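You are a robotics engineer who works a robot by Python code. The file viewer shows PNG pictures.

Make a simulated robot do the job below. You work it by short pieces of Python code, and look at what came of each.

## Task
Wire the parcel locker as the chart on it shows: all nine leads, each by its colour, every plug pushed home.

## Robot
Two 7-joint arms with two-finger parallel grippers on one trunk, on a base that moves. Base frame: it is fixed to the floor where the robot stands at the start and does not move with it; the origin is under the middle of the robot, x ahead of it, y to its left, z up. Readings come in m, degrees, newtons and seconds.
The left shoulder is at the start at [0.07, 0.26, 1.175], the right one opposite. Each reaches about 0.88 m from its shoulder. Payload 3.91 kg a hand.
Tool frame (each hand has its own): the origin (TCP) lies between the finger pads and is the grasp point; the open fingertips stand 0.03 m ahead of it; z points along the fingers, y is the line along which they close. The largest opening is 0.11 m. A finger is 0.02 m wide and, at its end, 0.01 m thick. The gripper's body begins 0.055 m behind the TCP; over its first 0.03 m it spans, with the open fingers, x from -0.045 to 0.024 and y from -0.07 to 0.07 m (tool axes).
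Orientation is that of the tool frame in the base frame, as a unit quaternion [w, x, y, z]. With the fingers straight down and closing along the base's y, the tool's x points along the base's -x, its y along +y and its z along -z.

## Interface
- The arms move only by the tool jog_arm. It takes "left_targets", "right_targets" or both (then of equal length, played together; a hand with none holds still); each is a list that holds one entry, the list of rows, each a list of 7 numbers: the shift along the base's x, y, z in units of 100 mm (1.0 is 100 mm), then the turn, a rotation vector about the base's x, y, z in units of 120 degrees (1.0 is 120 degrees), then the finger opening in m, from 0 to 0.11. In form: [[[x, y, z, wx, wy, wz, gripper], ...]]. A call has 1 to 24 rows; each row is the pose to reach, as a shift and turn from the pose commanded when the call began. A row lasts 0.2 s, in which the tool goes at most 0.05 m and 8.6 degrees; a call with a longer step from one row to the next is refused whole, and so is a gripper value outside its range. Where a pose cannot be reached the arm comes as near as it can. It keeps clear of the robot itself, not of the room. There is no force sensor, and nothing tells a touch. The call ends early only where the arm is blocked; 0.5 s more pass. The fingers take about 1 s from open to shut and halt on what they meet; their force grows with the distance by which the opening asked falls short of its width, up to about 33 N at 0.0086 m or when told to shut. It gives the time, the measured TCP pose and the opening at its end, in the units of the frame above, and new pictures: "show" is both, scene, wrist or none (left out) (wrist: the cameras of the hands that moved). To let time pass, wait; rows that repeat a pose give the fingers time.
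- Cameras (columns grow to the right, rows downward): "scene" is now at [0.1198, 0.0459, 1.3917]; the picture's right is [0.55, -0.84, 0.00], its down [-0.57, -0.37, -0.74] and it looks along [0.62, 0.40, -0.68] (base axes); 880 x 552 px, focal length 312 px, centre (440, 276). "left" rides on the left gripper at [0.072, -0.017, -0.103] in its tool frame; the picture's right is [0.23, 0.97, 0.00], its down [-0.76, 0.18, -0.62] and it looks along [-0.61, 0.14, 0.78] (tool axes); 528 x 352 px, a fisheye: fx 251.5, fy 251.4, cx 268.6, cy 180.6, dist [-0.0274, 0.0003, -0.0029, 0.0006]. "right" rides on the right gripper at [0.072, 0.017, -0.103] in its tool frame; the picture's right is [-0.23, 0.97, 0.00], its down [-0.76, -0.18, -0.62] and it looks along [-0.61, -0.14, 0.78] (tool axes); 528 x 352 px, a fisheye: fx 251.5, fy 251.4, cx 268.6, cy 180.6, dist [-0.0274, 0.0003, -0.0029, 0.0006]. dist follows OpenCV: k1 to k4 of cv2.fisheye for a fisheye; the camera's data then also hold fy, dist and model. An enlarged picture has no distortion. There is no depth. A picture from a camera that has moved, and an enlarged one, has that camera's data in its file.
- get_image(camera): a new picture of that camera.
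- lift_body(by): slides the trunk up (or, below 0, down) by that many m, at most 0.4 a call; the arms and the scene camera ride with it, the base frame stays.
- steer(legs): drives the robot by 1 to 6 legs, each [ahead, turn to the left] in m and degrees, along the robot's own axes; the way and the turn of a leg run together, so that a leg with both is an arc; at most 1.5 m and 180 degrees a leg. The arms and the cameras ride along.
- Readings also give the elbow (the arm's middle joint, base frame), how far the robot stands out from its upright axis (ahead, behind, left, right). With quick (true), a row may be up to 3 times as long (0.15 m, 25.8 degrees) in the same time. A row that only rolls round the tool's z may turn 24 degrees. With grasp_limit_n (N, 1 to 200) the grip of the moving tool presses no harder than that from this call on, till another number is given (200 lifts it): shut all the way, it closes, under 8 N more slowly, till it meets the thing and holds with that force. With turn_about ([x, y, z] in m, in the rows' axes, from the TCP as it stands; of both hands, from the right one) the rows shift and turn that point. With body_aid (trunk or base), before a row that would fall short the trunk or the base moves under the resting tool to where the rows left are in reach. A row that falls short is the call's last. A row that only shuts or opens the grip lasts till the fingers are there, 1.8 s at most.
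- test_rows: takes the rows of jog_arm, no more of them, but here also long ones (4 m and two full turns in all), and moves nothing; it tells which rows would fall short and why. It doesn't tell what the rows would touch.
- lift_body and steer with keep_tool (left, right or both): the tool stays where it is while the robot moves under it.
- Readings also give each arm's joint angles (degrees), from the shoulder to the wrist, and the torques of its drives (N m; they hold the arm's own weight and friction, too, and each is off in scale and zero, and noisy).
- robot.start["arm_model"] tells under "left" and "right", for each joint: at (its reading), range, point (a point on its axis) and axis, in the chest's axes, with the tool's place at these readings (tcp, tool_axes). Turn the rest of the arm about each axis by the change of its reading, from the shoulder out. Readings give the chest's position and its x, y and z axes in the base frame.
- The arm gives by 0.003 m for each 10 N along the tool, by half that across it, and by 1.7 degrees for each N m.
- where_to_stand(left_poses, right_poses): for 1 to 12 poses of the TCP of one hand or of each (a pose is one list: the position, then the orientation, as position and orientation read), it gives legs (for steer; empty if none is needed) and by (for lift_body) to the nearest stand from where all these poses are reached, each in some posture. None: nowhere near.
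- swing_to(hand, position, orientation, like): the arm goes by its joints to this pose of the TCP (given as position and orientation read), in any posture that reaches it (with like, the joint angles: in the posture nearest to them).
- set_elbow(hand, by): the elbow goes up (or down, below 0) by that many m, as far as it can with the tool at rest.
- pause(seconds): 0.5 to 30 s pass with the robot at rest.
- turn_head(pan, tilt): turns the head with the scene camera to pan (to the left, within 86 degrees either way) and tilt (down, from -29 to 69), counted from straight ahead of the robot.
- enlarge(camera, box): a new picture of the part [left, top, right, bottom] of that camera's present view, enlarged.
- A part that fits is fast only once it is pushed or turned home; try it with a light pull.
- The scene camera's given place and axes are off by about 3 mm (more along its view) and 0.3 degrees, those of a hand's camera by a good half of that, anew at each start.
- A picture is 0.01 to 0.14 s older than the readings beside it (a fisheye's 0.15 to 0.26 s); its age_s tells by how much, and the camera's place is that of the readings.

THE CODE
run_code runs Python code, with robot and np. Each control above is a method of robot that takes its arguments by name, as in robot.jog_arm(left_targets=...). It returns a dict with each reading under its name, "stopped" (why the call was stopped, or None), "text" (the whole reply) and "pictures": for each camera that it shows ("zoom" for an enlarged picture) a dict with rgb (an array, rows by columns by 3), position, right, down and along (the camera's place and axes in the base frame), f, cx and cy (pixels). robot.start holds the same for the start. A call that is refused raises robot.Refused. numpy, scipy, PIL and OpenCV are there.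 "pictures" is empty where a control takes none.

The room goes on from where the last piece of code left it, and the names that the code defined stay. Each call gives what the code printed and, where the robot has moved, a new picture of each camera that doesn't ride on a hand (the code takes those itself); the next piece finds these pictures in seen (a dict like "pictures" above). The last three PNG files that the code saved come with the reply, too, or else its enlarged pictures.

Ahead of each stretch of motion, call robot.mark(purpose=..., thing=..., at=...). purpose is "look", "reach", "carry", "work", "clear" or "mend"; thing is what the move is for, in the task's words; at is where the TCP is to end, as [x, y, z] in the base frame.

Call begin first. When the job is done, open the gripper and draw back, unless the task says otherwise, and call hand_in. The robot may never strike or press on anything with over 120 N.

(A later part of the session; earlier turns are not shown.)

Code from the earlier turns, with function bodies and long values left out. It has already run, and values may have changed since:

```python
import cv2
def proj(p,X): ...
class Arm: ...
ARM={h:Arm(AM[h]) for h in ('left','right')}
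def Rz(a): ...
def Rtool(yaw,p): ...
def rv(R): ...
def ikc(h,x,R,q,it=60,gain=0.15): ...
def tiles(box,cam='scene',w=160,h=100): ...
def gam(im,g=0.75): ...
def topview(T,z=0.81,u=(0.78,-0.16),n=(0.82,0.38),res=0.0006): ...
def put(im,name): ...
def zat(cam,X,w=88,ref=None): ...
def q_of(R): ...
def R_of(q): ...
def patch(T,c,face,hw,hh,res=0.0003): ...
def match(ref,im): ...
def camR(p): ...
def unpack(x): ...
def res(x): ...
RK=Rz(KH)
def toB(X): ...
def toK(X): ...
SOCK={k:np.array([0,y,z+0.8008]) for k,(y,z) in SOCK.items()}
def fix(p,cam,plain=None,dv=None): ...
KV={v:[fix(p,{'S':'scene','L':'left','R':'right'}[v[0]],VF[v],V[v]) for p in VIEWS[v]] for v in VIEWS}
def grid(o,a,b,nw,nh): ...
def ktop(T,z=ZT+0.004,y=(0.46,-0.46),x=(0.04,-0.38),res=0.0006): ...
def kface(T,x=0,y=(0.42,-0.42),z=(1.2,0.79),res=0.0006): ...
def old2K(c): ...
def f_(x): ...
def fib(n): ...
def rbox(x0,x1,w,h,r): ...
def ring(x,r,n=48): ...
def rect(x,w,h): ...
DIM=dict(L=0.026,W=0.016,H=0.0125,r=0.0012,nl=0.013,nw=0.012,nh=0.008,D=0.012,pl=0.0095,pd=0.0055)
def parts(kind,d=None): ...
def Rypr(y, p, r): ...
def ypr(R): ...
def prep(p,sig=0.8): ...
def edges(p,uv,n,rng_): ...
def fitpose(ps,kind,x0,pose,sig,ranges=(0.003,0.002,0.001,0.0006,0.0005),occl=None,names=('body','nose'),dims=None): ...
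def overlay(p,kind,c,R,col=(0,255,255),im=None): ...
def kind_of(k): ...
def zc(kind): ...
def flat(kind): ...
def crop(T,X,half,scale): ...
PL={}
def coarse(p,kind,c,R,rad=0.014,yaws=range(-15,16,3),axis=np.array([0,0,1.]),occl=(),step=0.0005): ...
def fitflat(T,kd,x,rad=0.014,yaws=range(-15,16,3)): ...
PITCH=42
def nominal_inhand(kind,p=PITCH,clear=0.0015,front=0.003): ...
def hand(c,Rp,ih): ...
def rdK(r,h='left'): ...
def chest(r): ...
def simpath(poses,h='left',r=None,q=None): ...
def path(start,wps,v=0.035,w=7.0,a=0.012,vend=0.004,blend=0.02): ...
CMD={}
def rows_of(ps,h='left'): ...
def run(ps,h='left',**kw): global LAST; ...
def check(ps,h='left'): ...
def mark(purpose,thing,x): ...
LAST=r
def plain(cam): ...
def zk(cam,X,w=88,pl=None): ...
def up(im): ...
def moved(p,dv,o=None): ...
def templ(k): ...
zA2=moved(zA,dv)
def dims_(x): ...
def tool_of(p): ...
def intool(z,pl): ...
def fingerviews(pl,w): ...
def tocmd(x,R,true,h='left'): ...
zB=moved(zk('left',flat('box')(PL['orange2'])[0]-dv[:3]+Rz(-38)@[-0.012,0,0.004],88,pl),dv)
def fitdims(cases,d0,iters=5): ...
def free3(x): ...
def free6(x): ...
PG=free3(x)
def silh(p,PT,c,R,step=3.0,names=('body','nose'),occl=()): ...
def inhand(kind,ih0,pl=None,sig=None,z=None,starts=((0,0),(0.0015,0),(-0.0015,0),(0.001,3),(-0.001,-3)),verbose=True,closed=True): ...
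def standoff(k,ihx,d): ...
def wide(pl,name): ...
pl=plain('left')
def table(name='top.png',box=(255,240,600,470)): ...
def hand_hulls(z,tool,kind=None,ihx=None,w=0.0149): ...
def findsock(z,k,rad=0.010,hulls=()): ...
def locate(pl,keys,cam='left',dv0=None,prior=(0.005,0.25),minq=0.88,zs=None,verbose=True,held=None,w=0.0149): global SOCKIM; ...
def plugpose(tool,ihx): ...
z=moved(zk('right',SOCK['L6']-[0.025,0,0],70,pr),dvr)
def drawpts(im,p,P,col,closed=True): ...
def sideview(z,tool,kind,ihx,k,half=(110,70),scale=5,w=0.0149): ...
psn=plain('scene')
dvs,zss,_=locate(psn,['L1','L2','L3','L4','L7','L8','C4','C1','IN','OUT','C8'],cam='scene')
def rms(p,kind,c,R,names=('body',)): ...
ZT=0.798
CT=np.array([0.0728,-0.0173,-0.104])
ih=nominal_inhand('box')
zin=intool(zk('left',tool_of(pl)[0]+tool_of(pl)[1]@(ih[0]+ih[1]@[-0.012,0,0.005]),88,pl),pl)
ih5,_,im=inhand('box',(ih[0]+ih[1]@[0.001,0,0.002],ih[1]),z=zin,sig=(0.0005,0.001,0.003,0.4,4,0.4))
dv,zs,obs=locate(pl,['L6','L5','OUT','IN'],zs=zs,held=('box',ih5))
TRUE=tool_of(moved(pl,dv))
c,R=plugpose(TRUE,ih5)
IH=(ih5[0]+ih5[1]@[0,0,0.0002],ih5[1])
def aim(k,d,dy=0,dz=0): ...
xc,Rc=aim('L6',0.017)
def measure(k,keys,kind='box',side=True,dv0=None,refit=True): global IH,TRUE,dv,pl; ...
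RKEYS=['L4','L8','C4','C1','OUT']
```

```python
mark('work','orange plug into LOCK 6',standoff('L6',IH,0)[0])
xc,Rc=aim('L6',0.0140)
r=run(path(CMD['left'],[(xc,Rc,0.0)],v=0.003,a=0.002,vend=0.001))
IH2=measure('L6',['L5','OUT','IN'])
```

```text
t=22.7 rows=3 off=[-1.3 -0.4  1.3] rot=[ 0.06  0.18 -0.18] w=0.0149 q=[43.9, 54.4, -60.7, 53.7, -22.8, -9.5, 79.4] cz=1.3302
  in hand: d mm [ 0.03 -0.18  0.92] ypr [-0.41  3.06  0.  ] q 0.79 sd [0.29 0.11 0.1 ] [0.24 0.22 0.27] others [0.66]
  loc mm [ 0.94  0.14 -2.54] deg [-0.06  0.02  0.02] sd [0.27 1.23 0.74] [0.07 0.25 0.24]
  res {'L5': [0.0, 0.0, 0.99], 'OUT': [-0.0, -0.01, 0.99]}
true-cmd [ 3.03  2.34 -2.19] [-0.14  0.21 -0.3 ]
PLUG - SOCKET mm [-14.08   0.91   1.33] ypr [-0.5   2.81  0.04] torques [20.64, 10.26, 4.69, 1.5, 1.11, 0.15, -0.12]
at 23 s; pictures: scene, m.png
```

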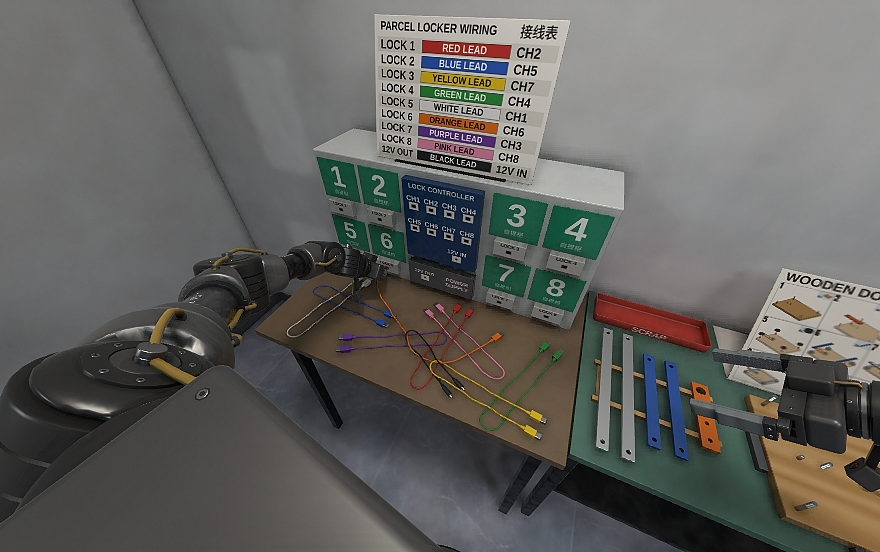

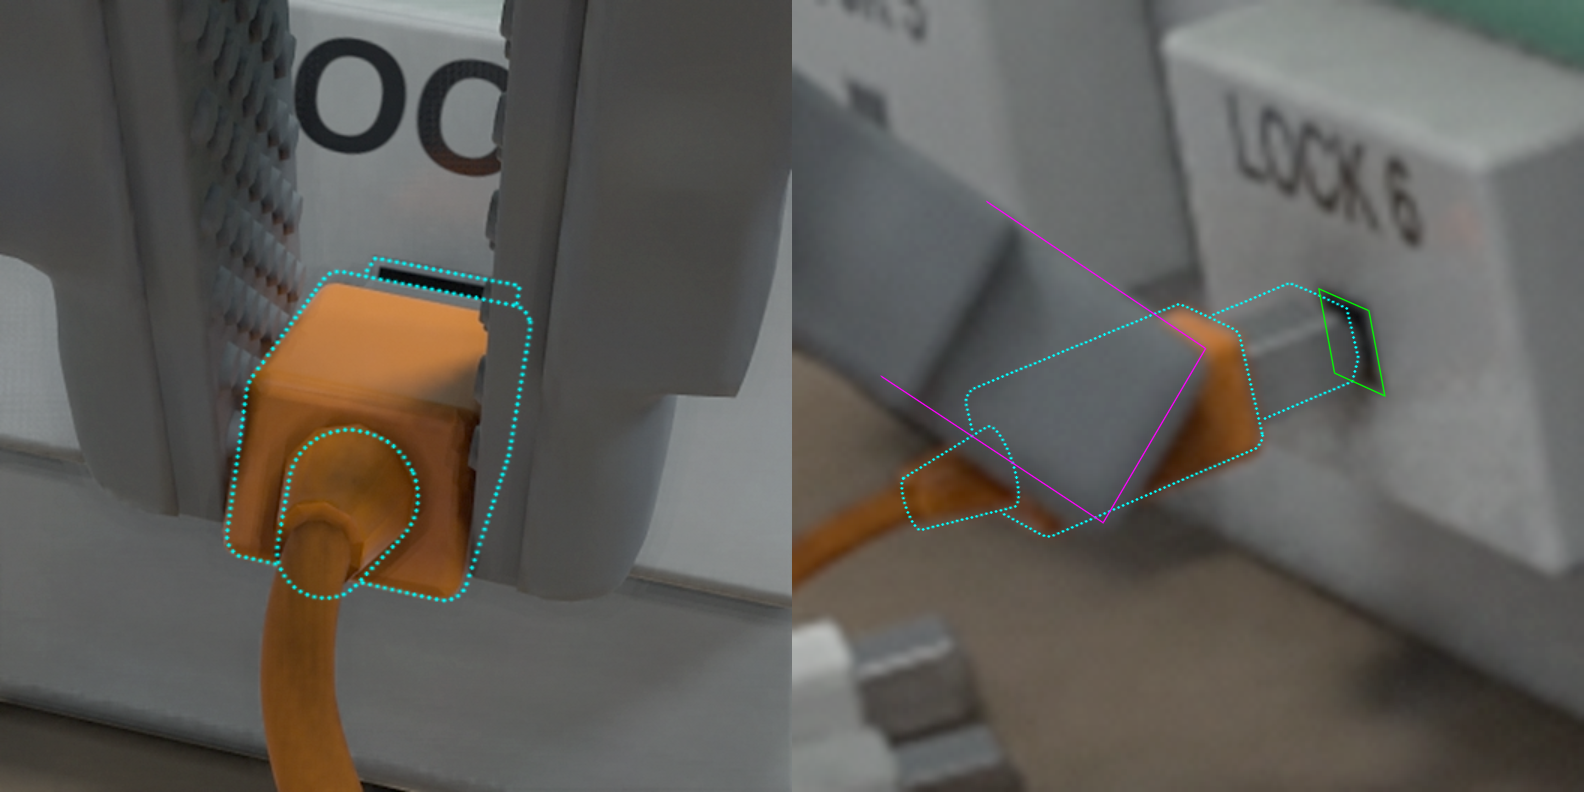

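```python
x1,R1_=aim('L6',0.0135); x2,R2_=aim('L6',0.008)
r=run([(x1,R1_,0.0),(x1+(x2-x1)*0.35,R1_,0.0),(x1+(x2-x1)*0.7,R1_,0.0),(x2,R2_,0.0)])
IH2=measure('L6',['L5','OUT','IN'],refit=False)
xt,Rt=tool_of(pl); z=intool(zk('left',xt+Rt@(IH[0]+IH[1]@[-0.012,0,0.003]),88,pl),pl); put(cv2.resize(up(overlay(z,'box',*IH)),None,fx=1.5,fy=1.5),'b.png')
```

```text
t=24.0 rows=4 off=[-2.6  0.6  0.9] rot=[ 0.28  0.02 -0.18] w=0.0149 q=[44.3, 53.4, -60.8, 52.1, -22.4, -9.2, 78.6] cz=1.33
  loc mm [-0.17  0.82 -2.43] deg [-0.07  0.02  0.03] sd [0.27 1.22 0.73] [0.07 0.25 0.24]
  res {'L5': [-0.0, 0.0, 0.99], 'OUT': [-0.0, -0.01, 0.99]}
true-cmd [ 0.92  2.03 -2.48] [ 0.15  0.07 -0.28]
PLUG - SOCKET mm [-10.06  -0.2   -0.22] ypr [0.02 0.14 0.28] torques [21.16, 9.34, 5.01, 1.75, 1.31, 0.15, -0.11]
at 24 s; pictures: scene, m.png, b.png
```

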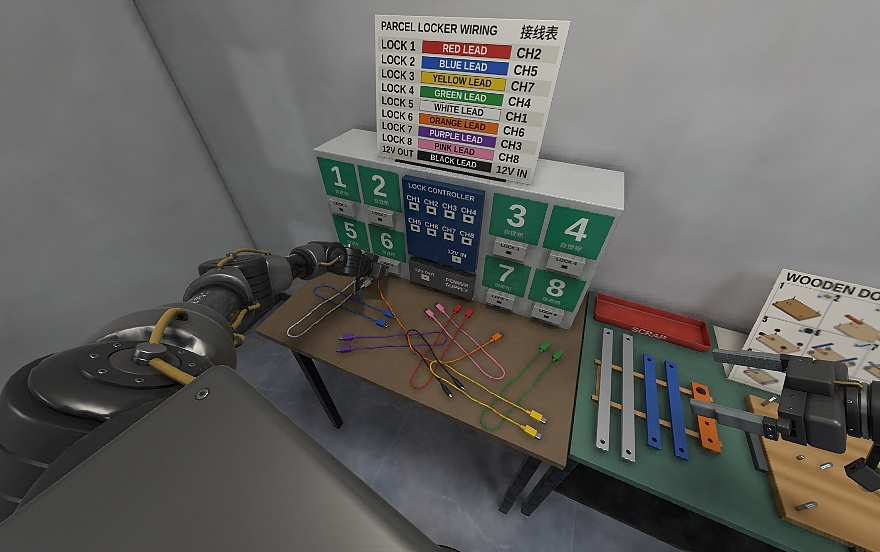

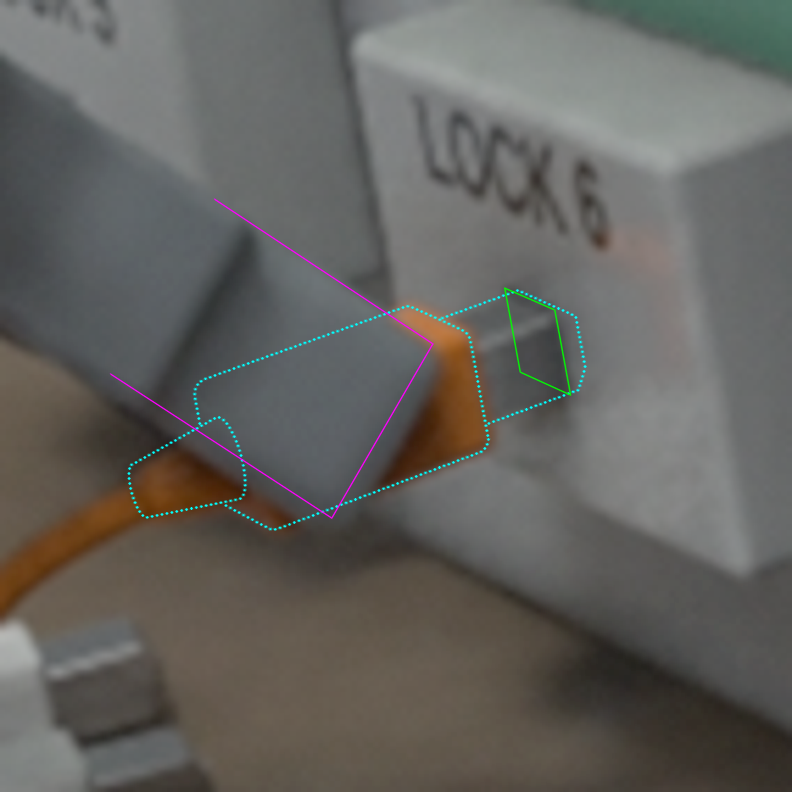

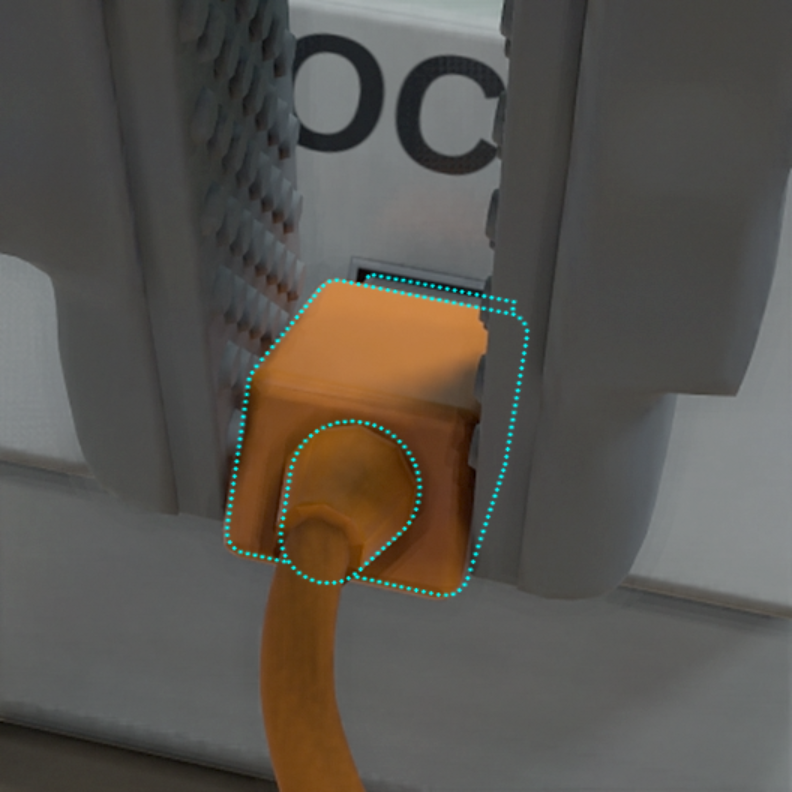

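```python
x0,R0_,_=CMD['left']
r=run([(x0+[d,0,0],R0_,0.0) for d in (0.003,0.006,0.009,0.0115)])
def look_hand(name='b.png',kind='box'):
    xt,Rt=tool_of(pl); z=intool(zk('left',xt+Rt@(IH[0]+IH[1]@[-0.012,0,0.003]),88,pl),pl); put(cv2.resize(up(overlay(z,kind,*IH)),None,fx=1.5,fy=1.5),name)
IH2=measure('L6',['L5','OUT','IN'],refit=False); look_hand()
```

```text
t=25.2 rows=4 off=[-3.7  0.4  1. ] rot=[ 0.3   0.28 -0.18] w=0.0149 q=[46.1, 51.6, -61.1, 48.1, -23.3, -7.8, 77.2] cz=1.3305
  loc mm [-0.58  0.06 -2.22] deg [-0.25  0.02  0.07] sd [0.27 1.21 0.69] [0.07 0.25 0.23]
  res {'L5': [-0.0, 0.0, 0.99], 'OUT': [-0.01, -0.03, 0.99]}
true-cmd [-2.91  1.93 -2.27] [ 0.17  0.29 -0.23]
PLUG - SOCKET mm [-2.47 -0.26 -0.13] ypr [ 0.07 -0.09  0.3 ] torques [22.72, 8.14, 5.52, 3.04, 1.96, 0.31, -0.01]
at 25 s; pictures: scene, m.png, b.png
```

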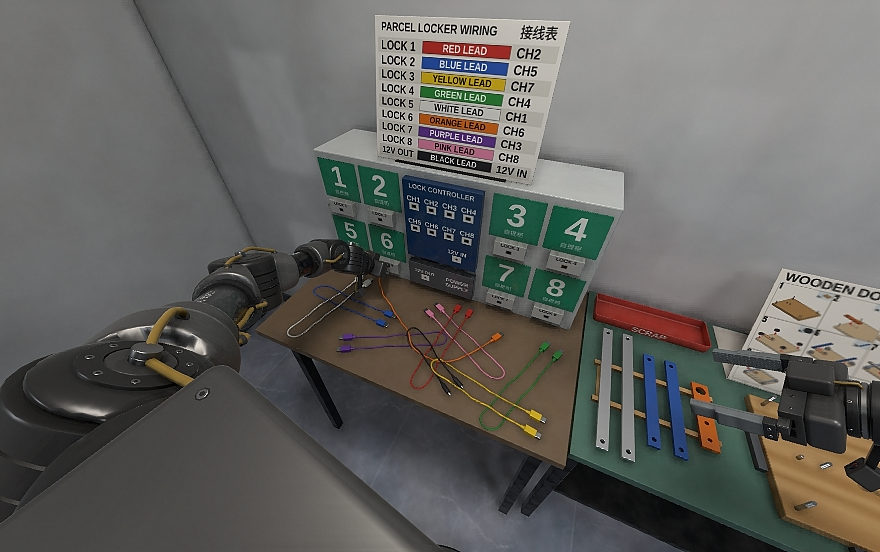

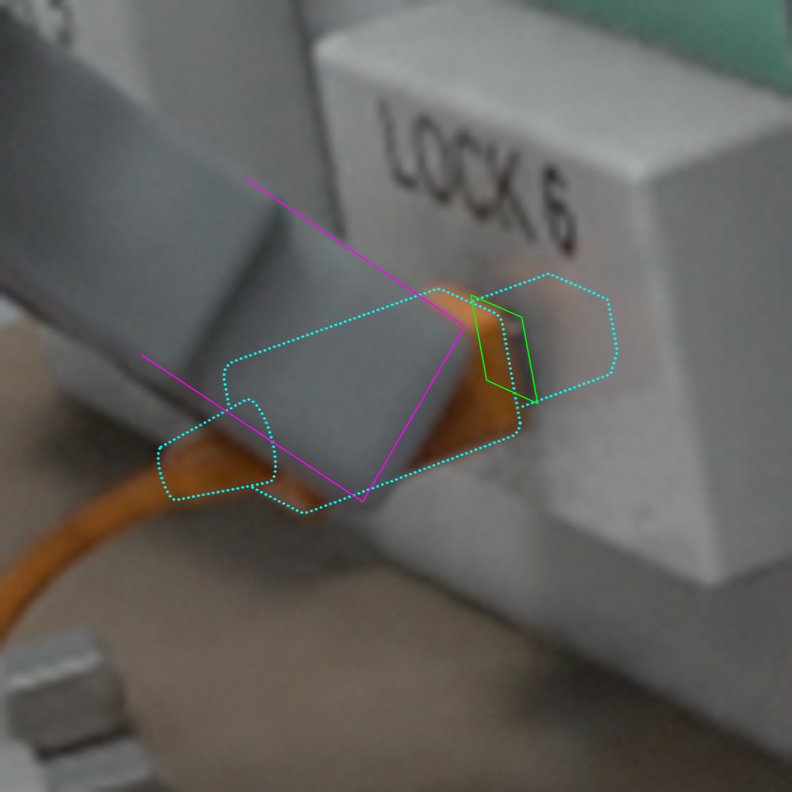

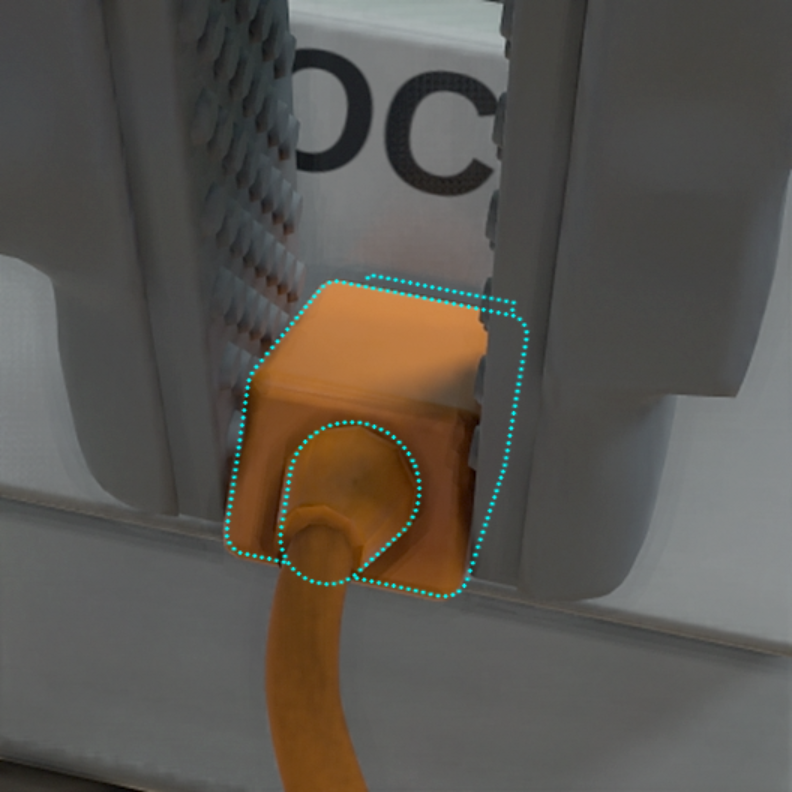

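```python
def force(r,tau0,h='left'):
    c,Rc=chest(r); x,R,P_,A=ARM[h].fk(np.radians(r[h+'_joint angles']),True); x=x+R@IH[0]
    J=np.cross(A,x-P_); sg=np.array([0.35,0.35,0.15,0.15,0.07,0.1,0.05])
    F=np.linalg.lstsq(J/sg[:,None],(np.array(r[h+'_joint torques'])-tau0)/sg,rcond=None)[0]
    return (RK.T@Rc@F).round(1)
tau0=np.array([20.3,10.4,4.8,1.46,1.15,0.16,-0.12]); print('push N',force(LAST,tau0))
x0,R0_,_=CMD['left']
r=run([(x0+[d,0,0],R0_,0.0) for d in (0.002,0.004)]); print('push N',force(LAST,tau0))
IH2=measure('L6',['L5','OUT','IN'],refit=False); look_hand()
```

```text
push N [ 5.2 -1.7 -0.9]
t=25.9 rows=2 off=[-7.7  0.   1.1] rot=[ 0.39  0.52 -0.03] w=0.0149 q=[46.6, 51.1, -61.2, 46.8, -23.8, -7.3, 76.9] cz=1.33
push N [ 9.9  0.1 -2.5]
  loc mm [ 0.85 -0.11 -2.97] deg [-0.12  0.02  0.03] sd [0.26 1.21 0.68] [0.07 0.25 0.23]
  res {'L5': [-0.0, 0.0, 0.99], 'OUT': [-0.0, -0.01, 0.99]}
true-cmd [-4.39  2.38 -2.05] [ 0.19  0.49 -0.33]
PLUG - SOCKET mm [-0.02  0.14 -0.03] ypr [-0.03 -0.29  0.32] torques [26.21, 8.21, 5.68, 1.92, 2.63, 0.25, -0.15]
at 26 s; pictures: scene, m.png, b.png
```

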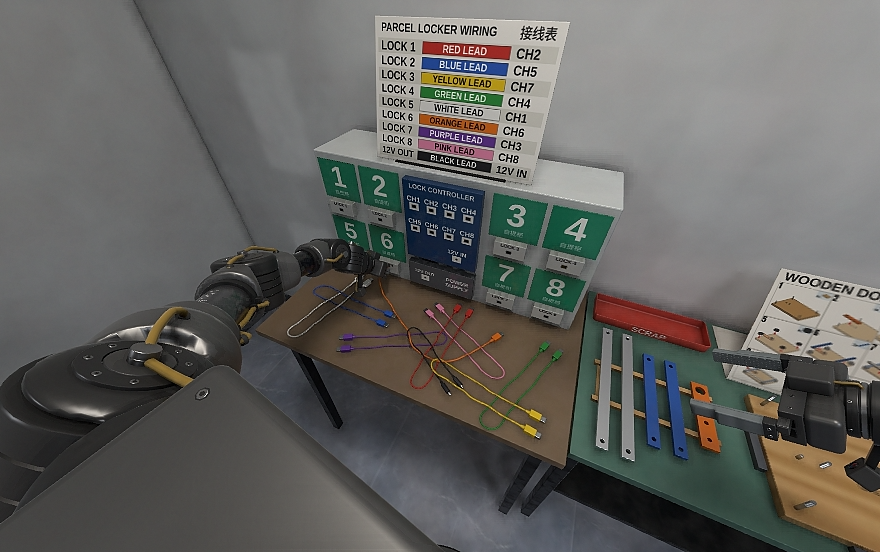

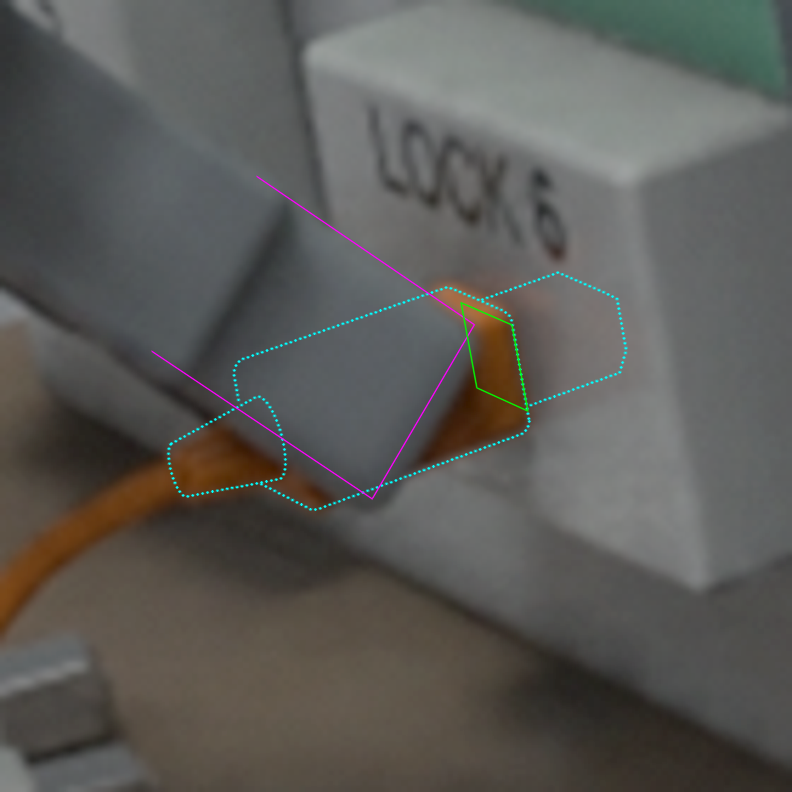

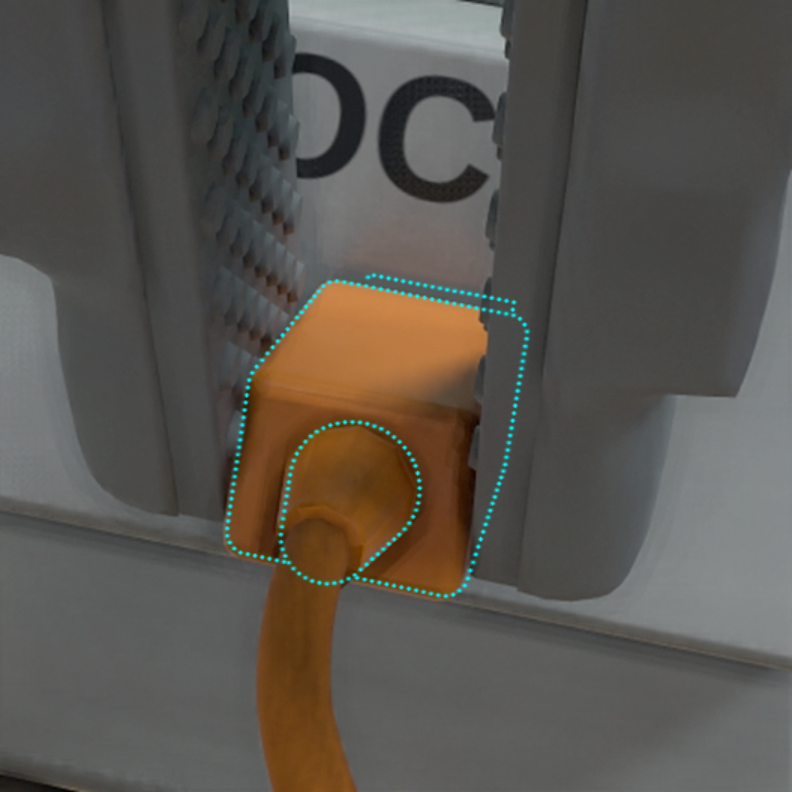

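```python
x0,R0_,_=CMD['left']
r=run([(x0+[d,0,0],R0_,0.0) for d in (0.003,)]); print('push N',force(LAST,tau0))
IH2=measure('L6',['L5','OUT','IN'],refit=False,side=False)
x0,R0_,_=CMD['left']
r=run([(x0+[d,0,0],R0_,0.0) for d in (-0.005,-0.010,-0.0135,-0.0155)]); print('push N',force(LAST,tau0))
IH2=measure('L6',['L5','OUT','IN'],refit=False); look_hand()
```

```text
t=26.6 rows=1 off=[-10.4   0.1   1.5] rot=[ 0.18  0.91 -0.37] w=0.0149 q=[47.2, 50.6, -61.4, 45.8, -24.6, -6.9, 76.6] cz=1.3297
push N [14.3  1.2 -1.8]
  loc mm [ 0.61  0.74 -2.43] deg [-0.11  0.02  0.04] sd [0.27 1.21 0.68] [0.08 0.25 0.23]
  res {'L5': [-0.0, 0.0, 0.99], 'OUT': [-0.01, -0.01, 0.99]}
true-cmd [-7.05  2.28 -1.74] [ 0.12  0.95 -0.37]
PLUG - SOCKET mm [ 0.13 -0.    0.03] ypr [-0.07 -0.75  0.26] torques [30.06, 7.96, 6.84, 1.63, 3.68, 0.15, -0.14]
t=27.9 rows=4 off=[3.3 1.1 0.3] rot=[-0.13 -0.31  0.16] w=0.0149 q=[44.7, 52.5, -60.1, 50.3, -22.3, -8.6, 78.0] cz=1.3306
push N [-5.4 -1.4 -1.4]
  loc mm [ 2.17  0.18 -2.93] deg [-0.01  0.02  0.  ] sd [0.26 1.21 0.69] [0.07 0.25 0.24]
  res {'L5': [0.0, 0.0, 0.99], 'OUT': [-0.0, 0.0, 0.99]}
true-cmd [ 7.6   2.06 -2.71] [-0.11 -0.5   0.21]
PLUG - SOCKET mm [-0.17  0.01 -0.12] ypr [0.51 0.71 0.02] torques [16.4, 9.87, 3.02, 1.69, -0.28, 0.29, -0.1]
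at 28 s; pictures: scene, m.png, b.png
```

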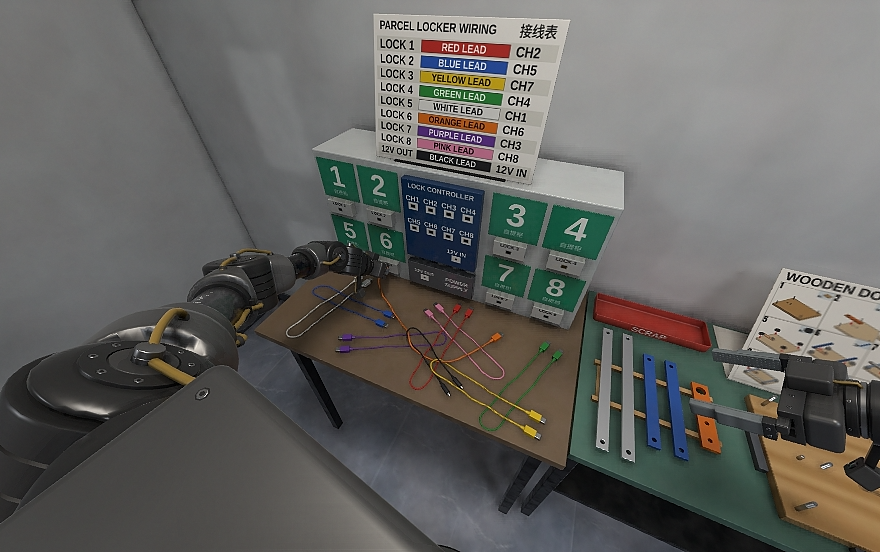

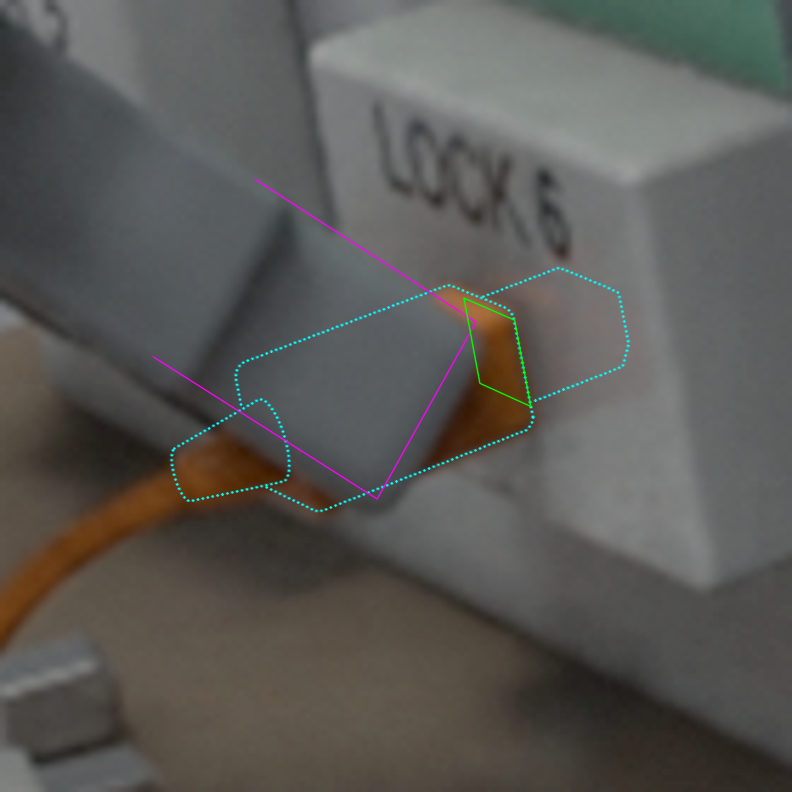

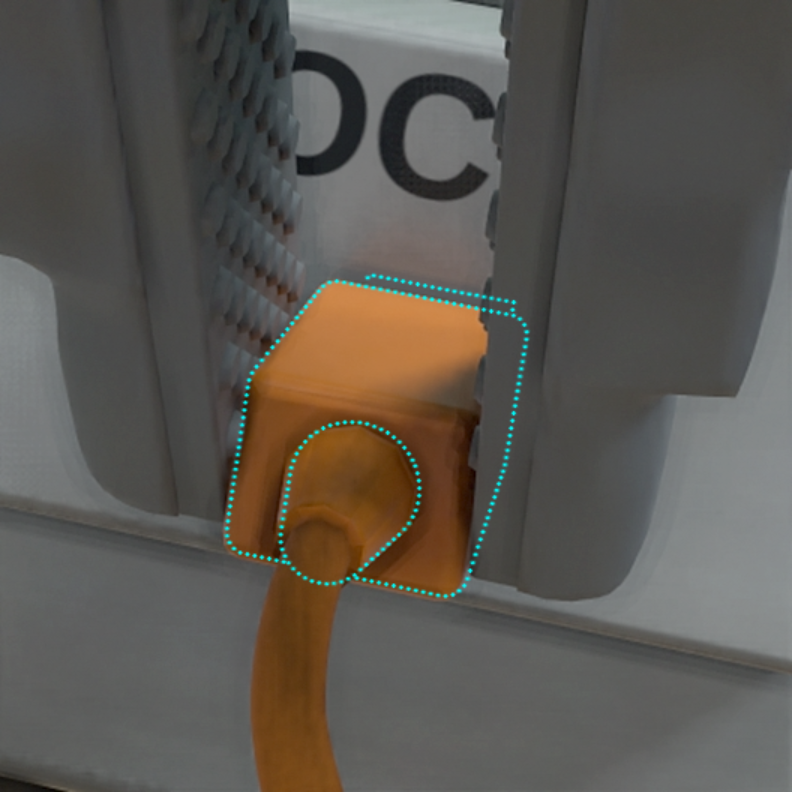

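```python
DONE={'L6':'orange'}
def scene_fix():
    global psn,dvs
    psn=plain('scene'); dvs,_,_=locate(psn,SKEYS,cam='scene',verbose=False); return dvs
SKEYS=['L1','L4','L8','C4','OUT']
def table(name='top.png',box=(255,240,600,470)):
    scene_fix(); T=[moved(fix(p,'scene'),dvs) for p in tiles(list(box))]
    im=gam(ktop(T))
    for y in np.arange(-0.4,0.41,0.1): cv2.putText(im,f'{y:.1f}',(int((0.46-y)/0.0006)-12,690),0,0.5,(255,255,255),1); cv2.line(im,(int((0.46-y)/0.0006),665),(int((0.46-y)/0.0006),675),(255,255,255),1)
    for x in (0,-0.1,-0.2,-0.3): cv2.putText(im,f'- {x:.1f}',(0,int((0.04-x)/0.0006)+4),0,0.5,(255,255,255),1)
    put(im,name); return T
def px(a,b):
    """two pixels of the top view (tail end of the body, tip of the nose) -> plug guess"""
    A=np.array([0.04-a[1]*0.0006,0.46-a[0]*0.0006]); B=np.array([0.04-b[1]*0.0006,0.46-b[0]*0.0006]); d=B-A
    return np.array([*(A+d*0.68),np.degrees(np.arctan2(d[1],d[0]))])
def find(k,x0=None,rad=0.012,yaws=range(-15,16,3),name='f.png'):
    x0=PL[k] if x0 is None else x0; kd=kind_of(k)
    z=moved(zk('scene',flat(kd)(x0)[0],120,psn),dvs); x,q,im=fitflat([z],kd,x0,rad,yaws); PL[k]=x; print(k,x,round(q,2)); put(im,name); return im
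TT=table()
```

```text
at 28 s; pictures: top.png
```

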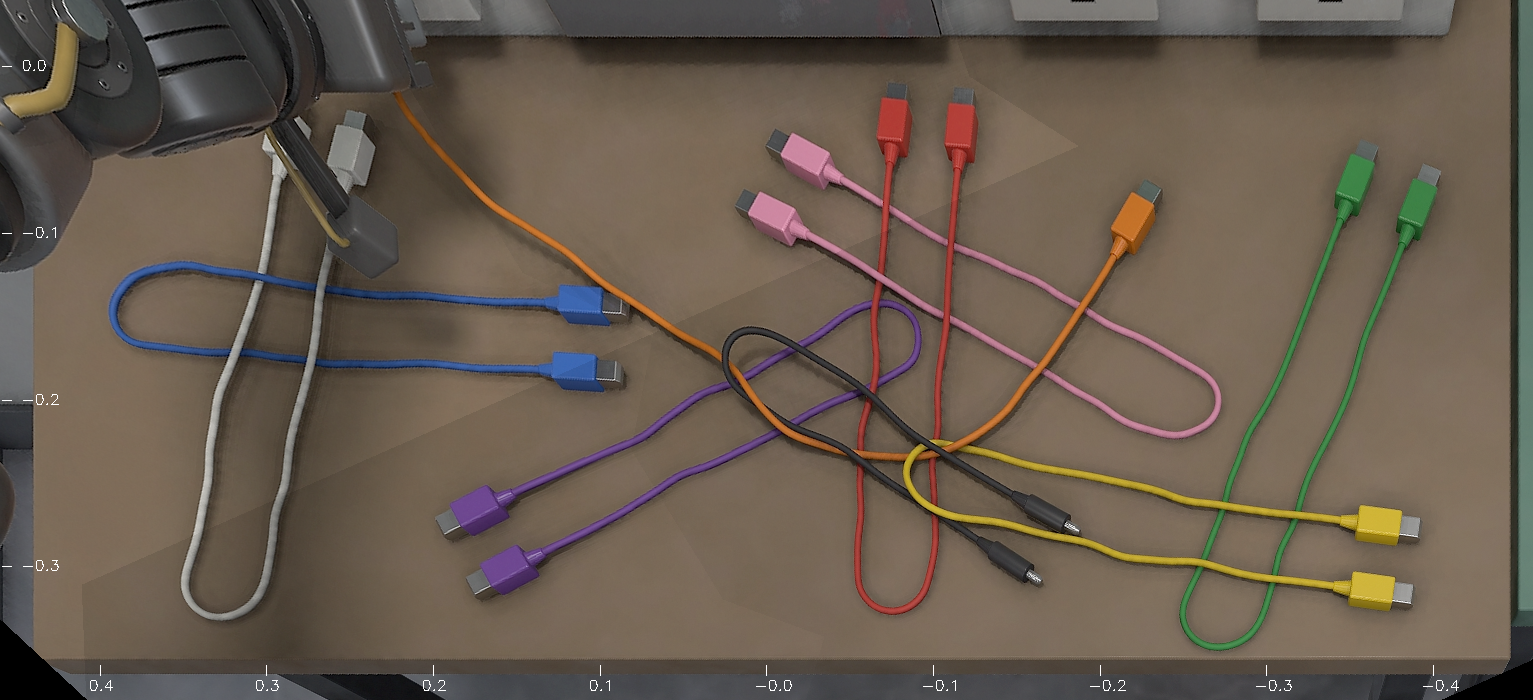

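```python
a=find('black2',px((990,547),(1042,583)),rad=0.008); b=find('black1',px((1028,502),(1080,532)),rad=0.008); c_=find('orange1',px((1122,245),(1155,185)),rad=0.008)
put(np.hstack([a,b,c_]),'f.png')
def reach(x,R,h='left',dz=0,seeds=([40,20,-40,80,-20,-60,50],[50,50,-80,80,-40,20,20],[60,60,-110,70,-30,50,-20],[70,30,-130,50,-70,0,-110]),r=None):
    c,Rc=chest(r or LAST); best=None
    for s in seeds:
        q,e,m=ikc(h,Rc.T@(toB(x)-c-[0,0,dz]),Rc.T@RK@R,np.radians(s),it=50)
        if e<1e-3 and (best is None or m>best[0]): best=(round(m),np.degrees(q).round().astype(int).tolist())
    return best
ihr=nominal_inhand('round')
for yw in (PL['black2'][2],-150,-180):
    xg,Rg=hand(flat('round')(PL['black2'])[0],Rz(yw),ihr); print(round(yw),[reach(xg,Rg,dz=dz) for dz in (0,-0.1)])
im=gam(ktop(TT,z=ZT+0.003,y=(-0.08,-0.22),x=(-0.23,-0.34),res=0.00015)); put(im,'a.png')
```

```text
black2 [  -0.305    -0.157  -125.6837] 0.48
black1 [  -0.275    -0.1794 -120.9889] 0.5
orange1 [ -0.0827  -0.2262 -30.5346] 0.83
-126 [(36, [65, 39, -106, 71, -48, 33, 7]), (33, [76, 46, -107, 88, -51, 32, 18])]
-150 [(23, [71, 22, -124, 54, -57, 49, -16]), (25, [84, 31, -122, 75, -59, 45, -6])]
-180 [None, (10, [86, 11, -137, 60, -71, 55, -39])]
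at 28 s; pictures: f.png, a.png
```

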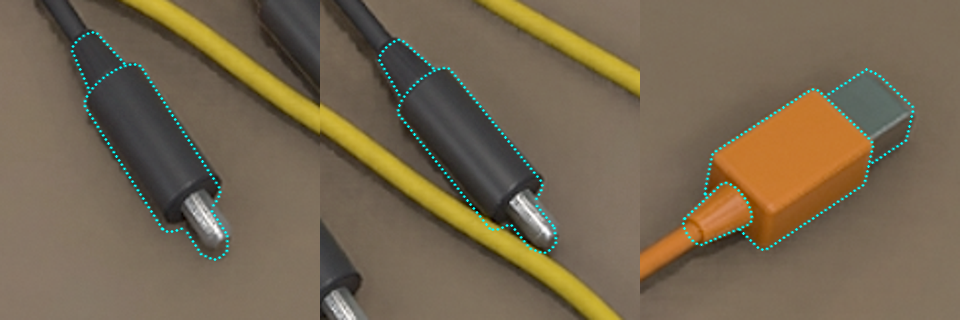

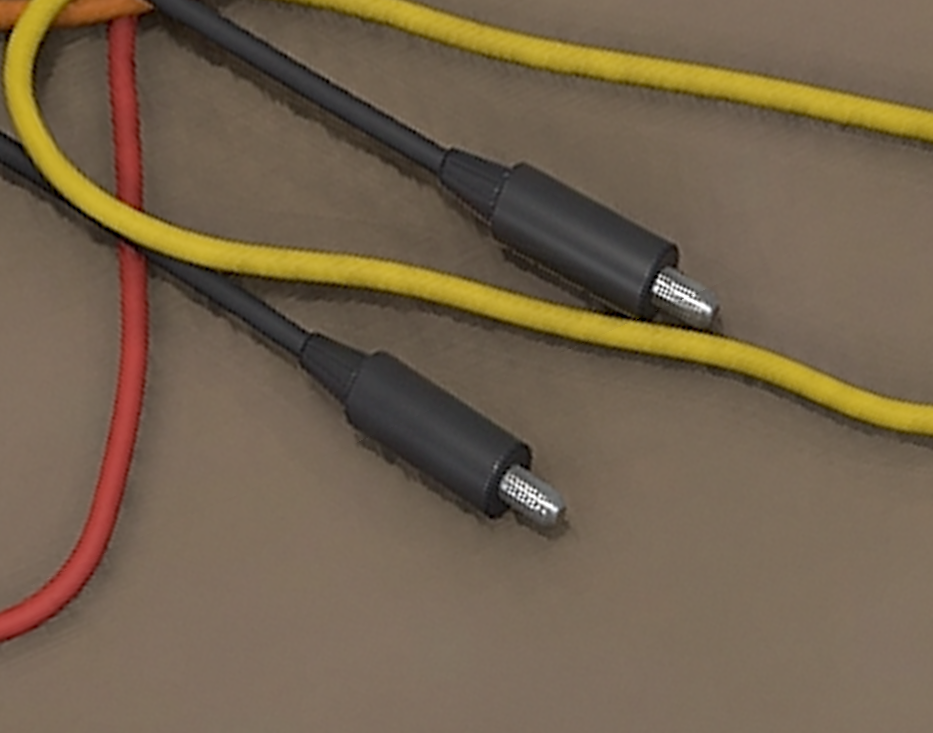

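```python
zb2=moved(zk('scene',flat('round')(PL['black2'])[0],110,psn),dvs)
cases=[(zb2,PL['black2']),(zb2,PL['black1']),(crop(KV['S0'],[-0.317,-0.2,0.806],110,1),[-0.3151,-0.2052,-94.2])]
for D_ in (0.0105,0.011,0.0115,0.012):
    for L_ in (0.025,0.026):
        DIM['D']=D_; d=dict(DIM); L0_=DIM['L']; DIM['L']=L_; s=''
        for p,x0 in cases:
            x,q,sd=fitpose([p],'round',x0,flat('round'),[0.01,0.01,10],ranges=(0.002,0.001,0.0006,0.0006),names=('body',)); s+=f' {rms(p,"round",*flat("round")(x)):.2f}'
        DIM['L']=L0_; print(D_,L_,s)
DIM['D']=0.011
ims=[]
for p,x0 in cases:
    x,q,im=fitflat([p],'round',x0,0.003,range(-2,3,2)); c,R=flat('round')(x); print(x,q); ims.append(overlay(crop([p],c+R@[-0.012,0,0],85,3),'round',c,R))
put(np.hstack(ims),'f.png')
```

```text
0.0105 0.025  1.16 0.70 1.12
0.0105 0.026  0.86 0.65 1.04
0.011 0.025  0.70 0.77 0.83
0.011 0.026  0.64 0.78 0.79
0.0115 0.025  0.53 0.72 0.43
0.0115 0.026  0.67 0.81 0.45
0.012 0.025  0.99 0.85 0.64
0.012 0.026  1.14 0.95 0.71
[  -0.3034   -0.157  -123.7935] 0.851063829787234
[  -0.2741   -0.1797 -119.7738] 0.8201438848920863
[ -0.3154  -0.205  -94.2364] 0.7796610169491526
at 28 s; pictures: f.png
```

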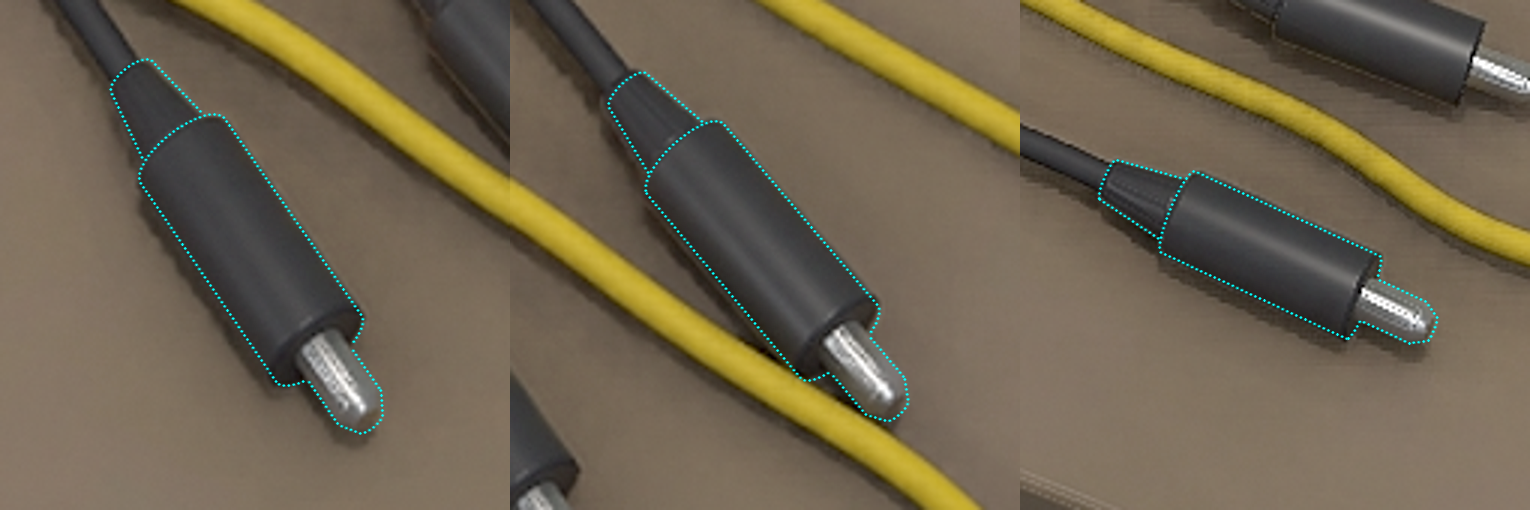

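```python
DIM['D']=0.0114; PL['black2']=np.array([-0.3034,-0.157,-123.8]); PL['black1']=np.array([-0.2741,-0.1797,-119.8])
OFF=np.array([0.002,0.002,-0.002])   # true minus commanded, roughly
def pregrasp(k,clear=0.002,p=PITCH):
    kd=kind_of(k); xg,Rg=hand(*flat(kd)(PL[k]),nominal_inhand(kd,p=p,clear=clear)); return xg+[0,0,0.014]-Rg[:,2]*0.014-OFF,Rg,xg
def release(thing,g=0.028):
    x0,R0_,_=CMD['left']; mark('clear',thing,x0+[-0.025,0,0.045]); return run([(x0,R0_,g)])
xp,Rp,xg=pregrasp('black2')
x0,R0_,_=CMD['left']
wps=[(x0+[-0.025,0,0.045],R0_,0.028),(np.array([-0.17,0.10,0.97]),Rtool(-35,42),0.024),(xp+[0.015,0.025,0.07],Rtool(-115,42),0.020),(xp,Rp,0.020)]
ps=path((x0,R0_,0.028),wps,blend=0.03,v=0.04,w=8.0); check(ps)
for x,R,g in ps: print(x,ypr(R@IH[1]).round(),(x+R@CT).round(3))
```

```text
rows 22 max err 0.0001 min margin 35 end q [  67.   42. -106.   76.  -49.   32.   11.]
every row is in reach
[-0.0441  0.1933  0.8816] [0. 0. 0.] [-0.169  0.176  0.907]
[-0.0538  0.1931  0.8987] [0. 0. 0.] [-0.178  0.176  0.924]
[-0.0703  0.1875  0.9201] [-2.  0.  0.] [-0.195  0.175  0.946]
[-0.0933  0.1683  0.933 ] [-9. -0.  0.] [-0.219  0.172  0.959]
[-0.1166  0.1475  0.9442] [-17.  -1.   0.] [-0.24   0.168  0.971]
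[-0.1399  0.1268  0.9555] [-24.  -1.  -0.] [-0.26   0.163  0.983]
[-0.1625  0.1061  0.9659] [-32.  -1.  -0.] [-0.276  0.158  0.994]
[-0.1766  0.0863  0.9669] [-40.  -1.  -0.] [-0.282  0.153  0.995]
[-0.1862  0.0669  0.9626] [-48.  -1.  -0.] [-0.282  0.148  0.991]
[-0.1957  0.0475  0.9583] [-55.  -1.  -0.] [-0.279  0.14   0.987]
[-0.2052  0.0281  0.954 ] [-63.  -1.  -0.] [-0.276  0.131  0.983]
[-0.2147  0.0087  0.9497] [-71.  -1.  -0.] [-0.271  0.12   0.978]
[-0.2241 -0.0107  0.9454] [-79.  -1.  -0.] [-0.265  0.107  0.974]
[-0.2336 -0.0301  0.9411] [-86.  -1.  -0.] [-0.258  0.092  0.97 ]
[-0.2431 -0.0495  0.9368] [-94.  -1.  -0.] [-0.251  0.075  0.965]
[-0.2526 -0.0689  0.9325] [-102.   -1.   -0.] [-0.243  0.056  0.961]
[-0.2621 -0.0883  0.9279] [-109.   -1.   -0.] [-0.236  0.034  0.957]
[-0.2704 -0.1043  0.9133] [-116.   -1.   -0.] [-0.231  0.014  0.942]
[-0.2761 -0.114   0.8887] [-119.   -1.   -0.] [-0.23   0.002  0.917]
[-0.2801 -0.1206  0.8701] [-121.   -1.   -0.] [-0.229 -0.007  0.899]
[-0.2825 -0.1246  0.859 ] [-123.   -1.   -0.] [-0.229 -0.012  0.888]
[-0.2832 -0.1259  0.8554] [-123.   -1.   -0.] [-0.229 -0.013  0.884]
at 28 s; pictures: scene
```

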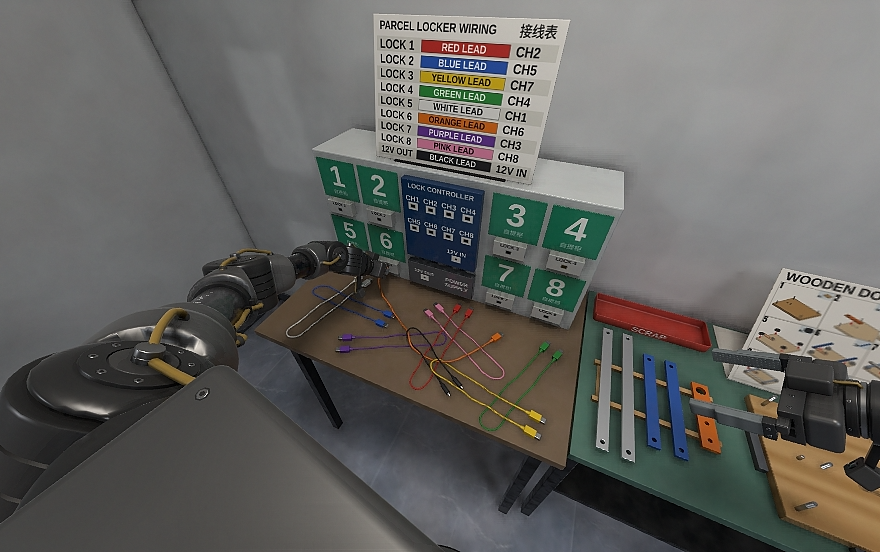

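```python
release('orange lead at LOCK 6')
mark('reach','black lead',xg)
r=run(ps)
def see_plug(k,keys=(),zsig=0.003):
    """plug relative to the hand, from the hand camera on the way in"""
    global pl,TRUE,PG,dv
    kd=kind_of(k); pl=plain('left'); dv=np.zeros(6)
    if keys: dv,_,_=locate(pl,list(keys),w=LAST['left_gripper_width'])
    TRUE=tool_of(moved(pl,dv)); c,R=flat(kd)(PL[k])
    z=moved(zk('left',c+R@[-0.012,0,0.002]-dv[:3],88,pl),dv)
    c,R=coarse(z,kd,c,R,0.010,range(-6,7,2))
    x,q,sd=fitpose([z],kd,[*c,ypr(R)[0]],free3,[0.01,0.01,zsig,5],ranges=(0.002,0.001,0.0005,0.0004,0.0003),names=('body',))
    x,q,sd=fitpose([z],kd,x,free3,[0.01,0.01,zsig,5],ranges=(0.0003,0.0003))
    x6,q6,sd6=fitpose([z],kd,[*x,0,0],free6,[0.005,0.005,0.003,5,5,5 if kd=='box' else 0.01],ranges=(0.001,0.0005,0.0003,0.0003),names=('body',))
    print(k,x,'q',round(q,2),'sd',sd[:3].round(4),'scene',PL[k],'| free',x6,round(q6,2))
    PG=free3(x); im=cv2.resize(up(overlay(z,kd,*PG)),(704,704))
    put(np.hstack([cv2.resize(up(gam(pl['rgb'])),None,fx=2,fy=2,interpolation=cv2.INTER_CUBIC),im]),'g.png'); return z
zg=see_plug('black2')
```

```text
t=29.0 rows=1 off=[-0.4 -0.6 -0.3] rot=[-0.24 -0.04 -0.14] w=0.0278 q=[44.7, 52.7, -60.1, 50.5, -22.9, -8.1, 77.9] cz=1.3304
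t=33.9 rows=22 off=[-0.3 -0.1 -0.3] rot=[ 0.12 -0.22 -0.1 ] w=0.0206 q=[58.2, 41.3, -85.9, 71.1, -64.5, 25.4, 1.0] cz=1.3316
black2 [  -0.3045   -0.1576    0.8072 -123.7665] q 0.69 sd [0.0003 0.0006 0.0003] scene [  -0.3034   -0.157  -123.8   ] | free [  -0.3028   -0.1543    0.8087 -123.2279   -2.6957    0.    ] 0.98
at 34 s; pictures: scene, g.png
```

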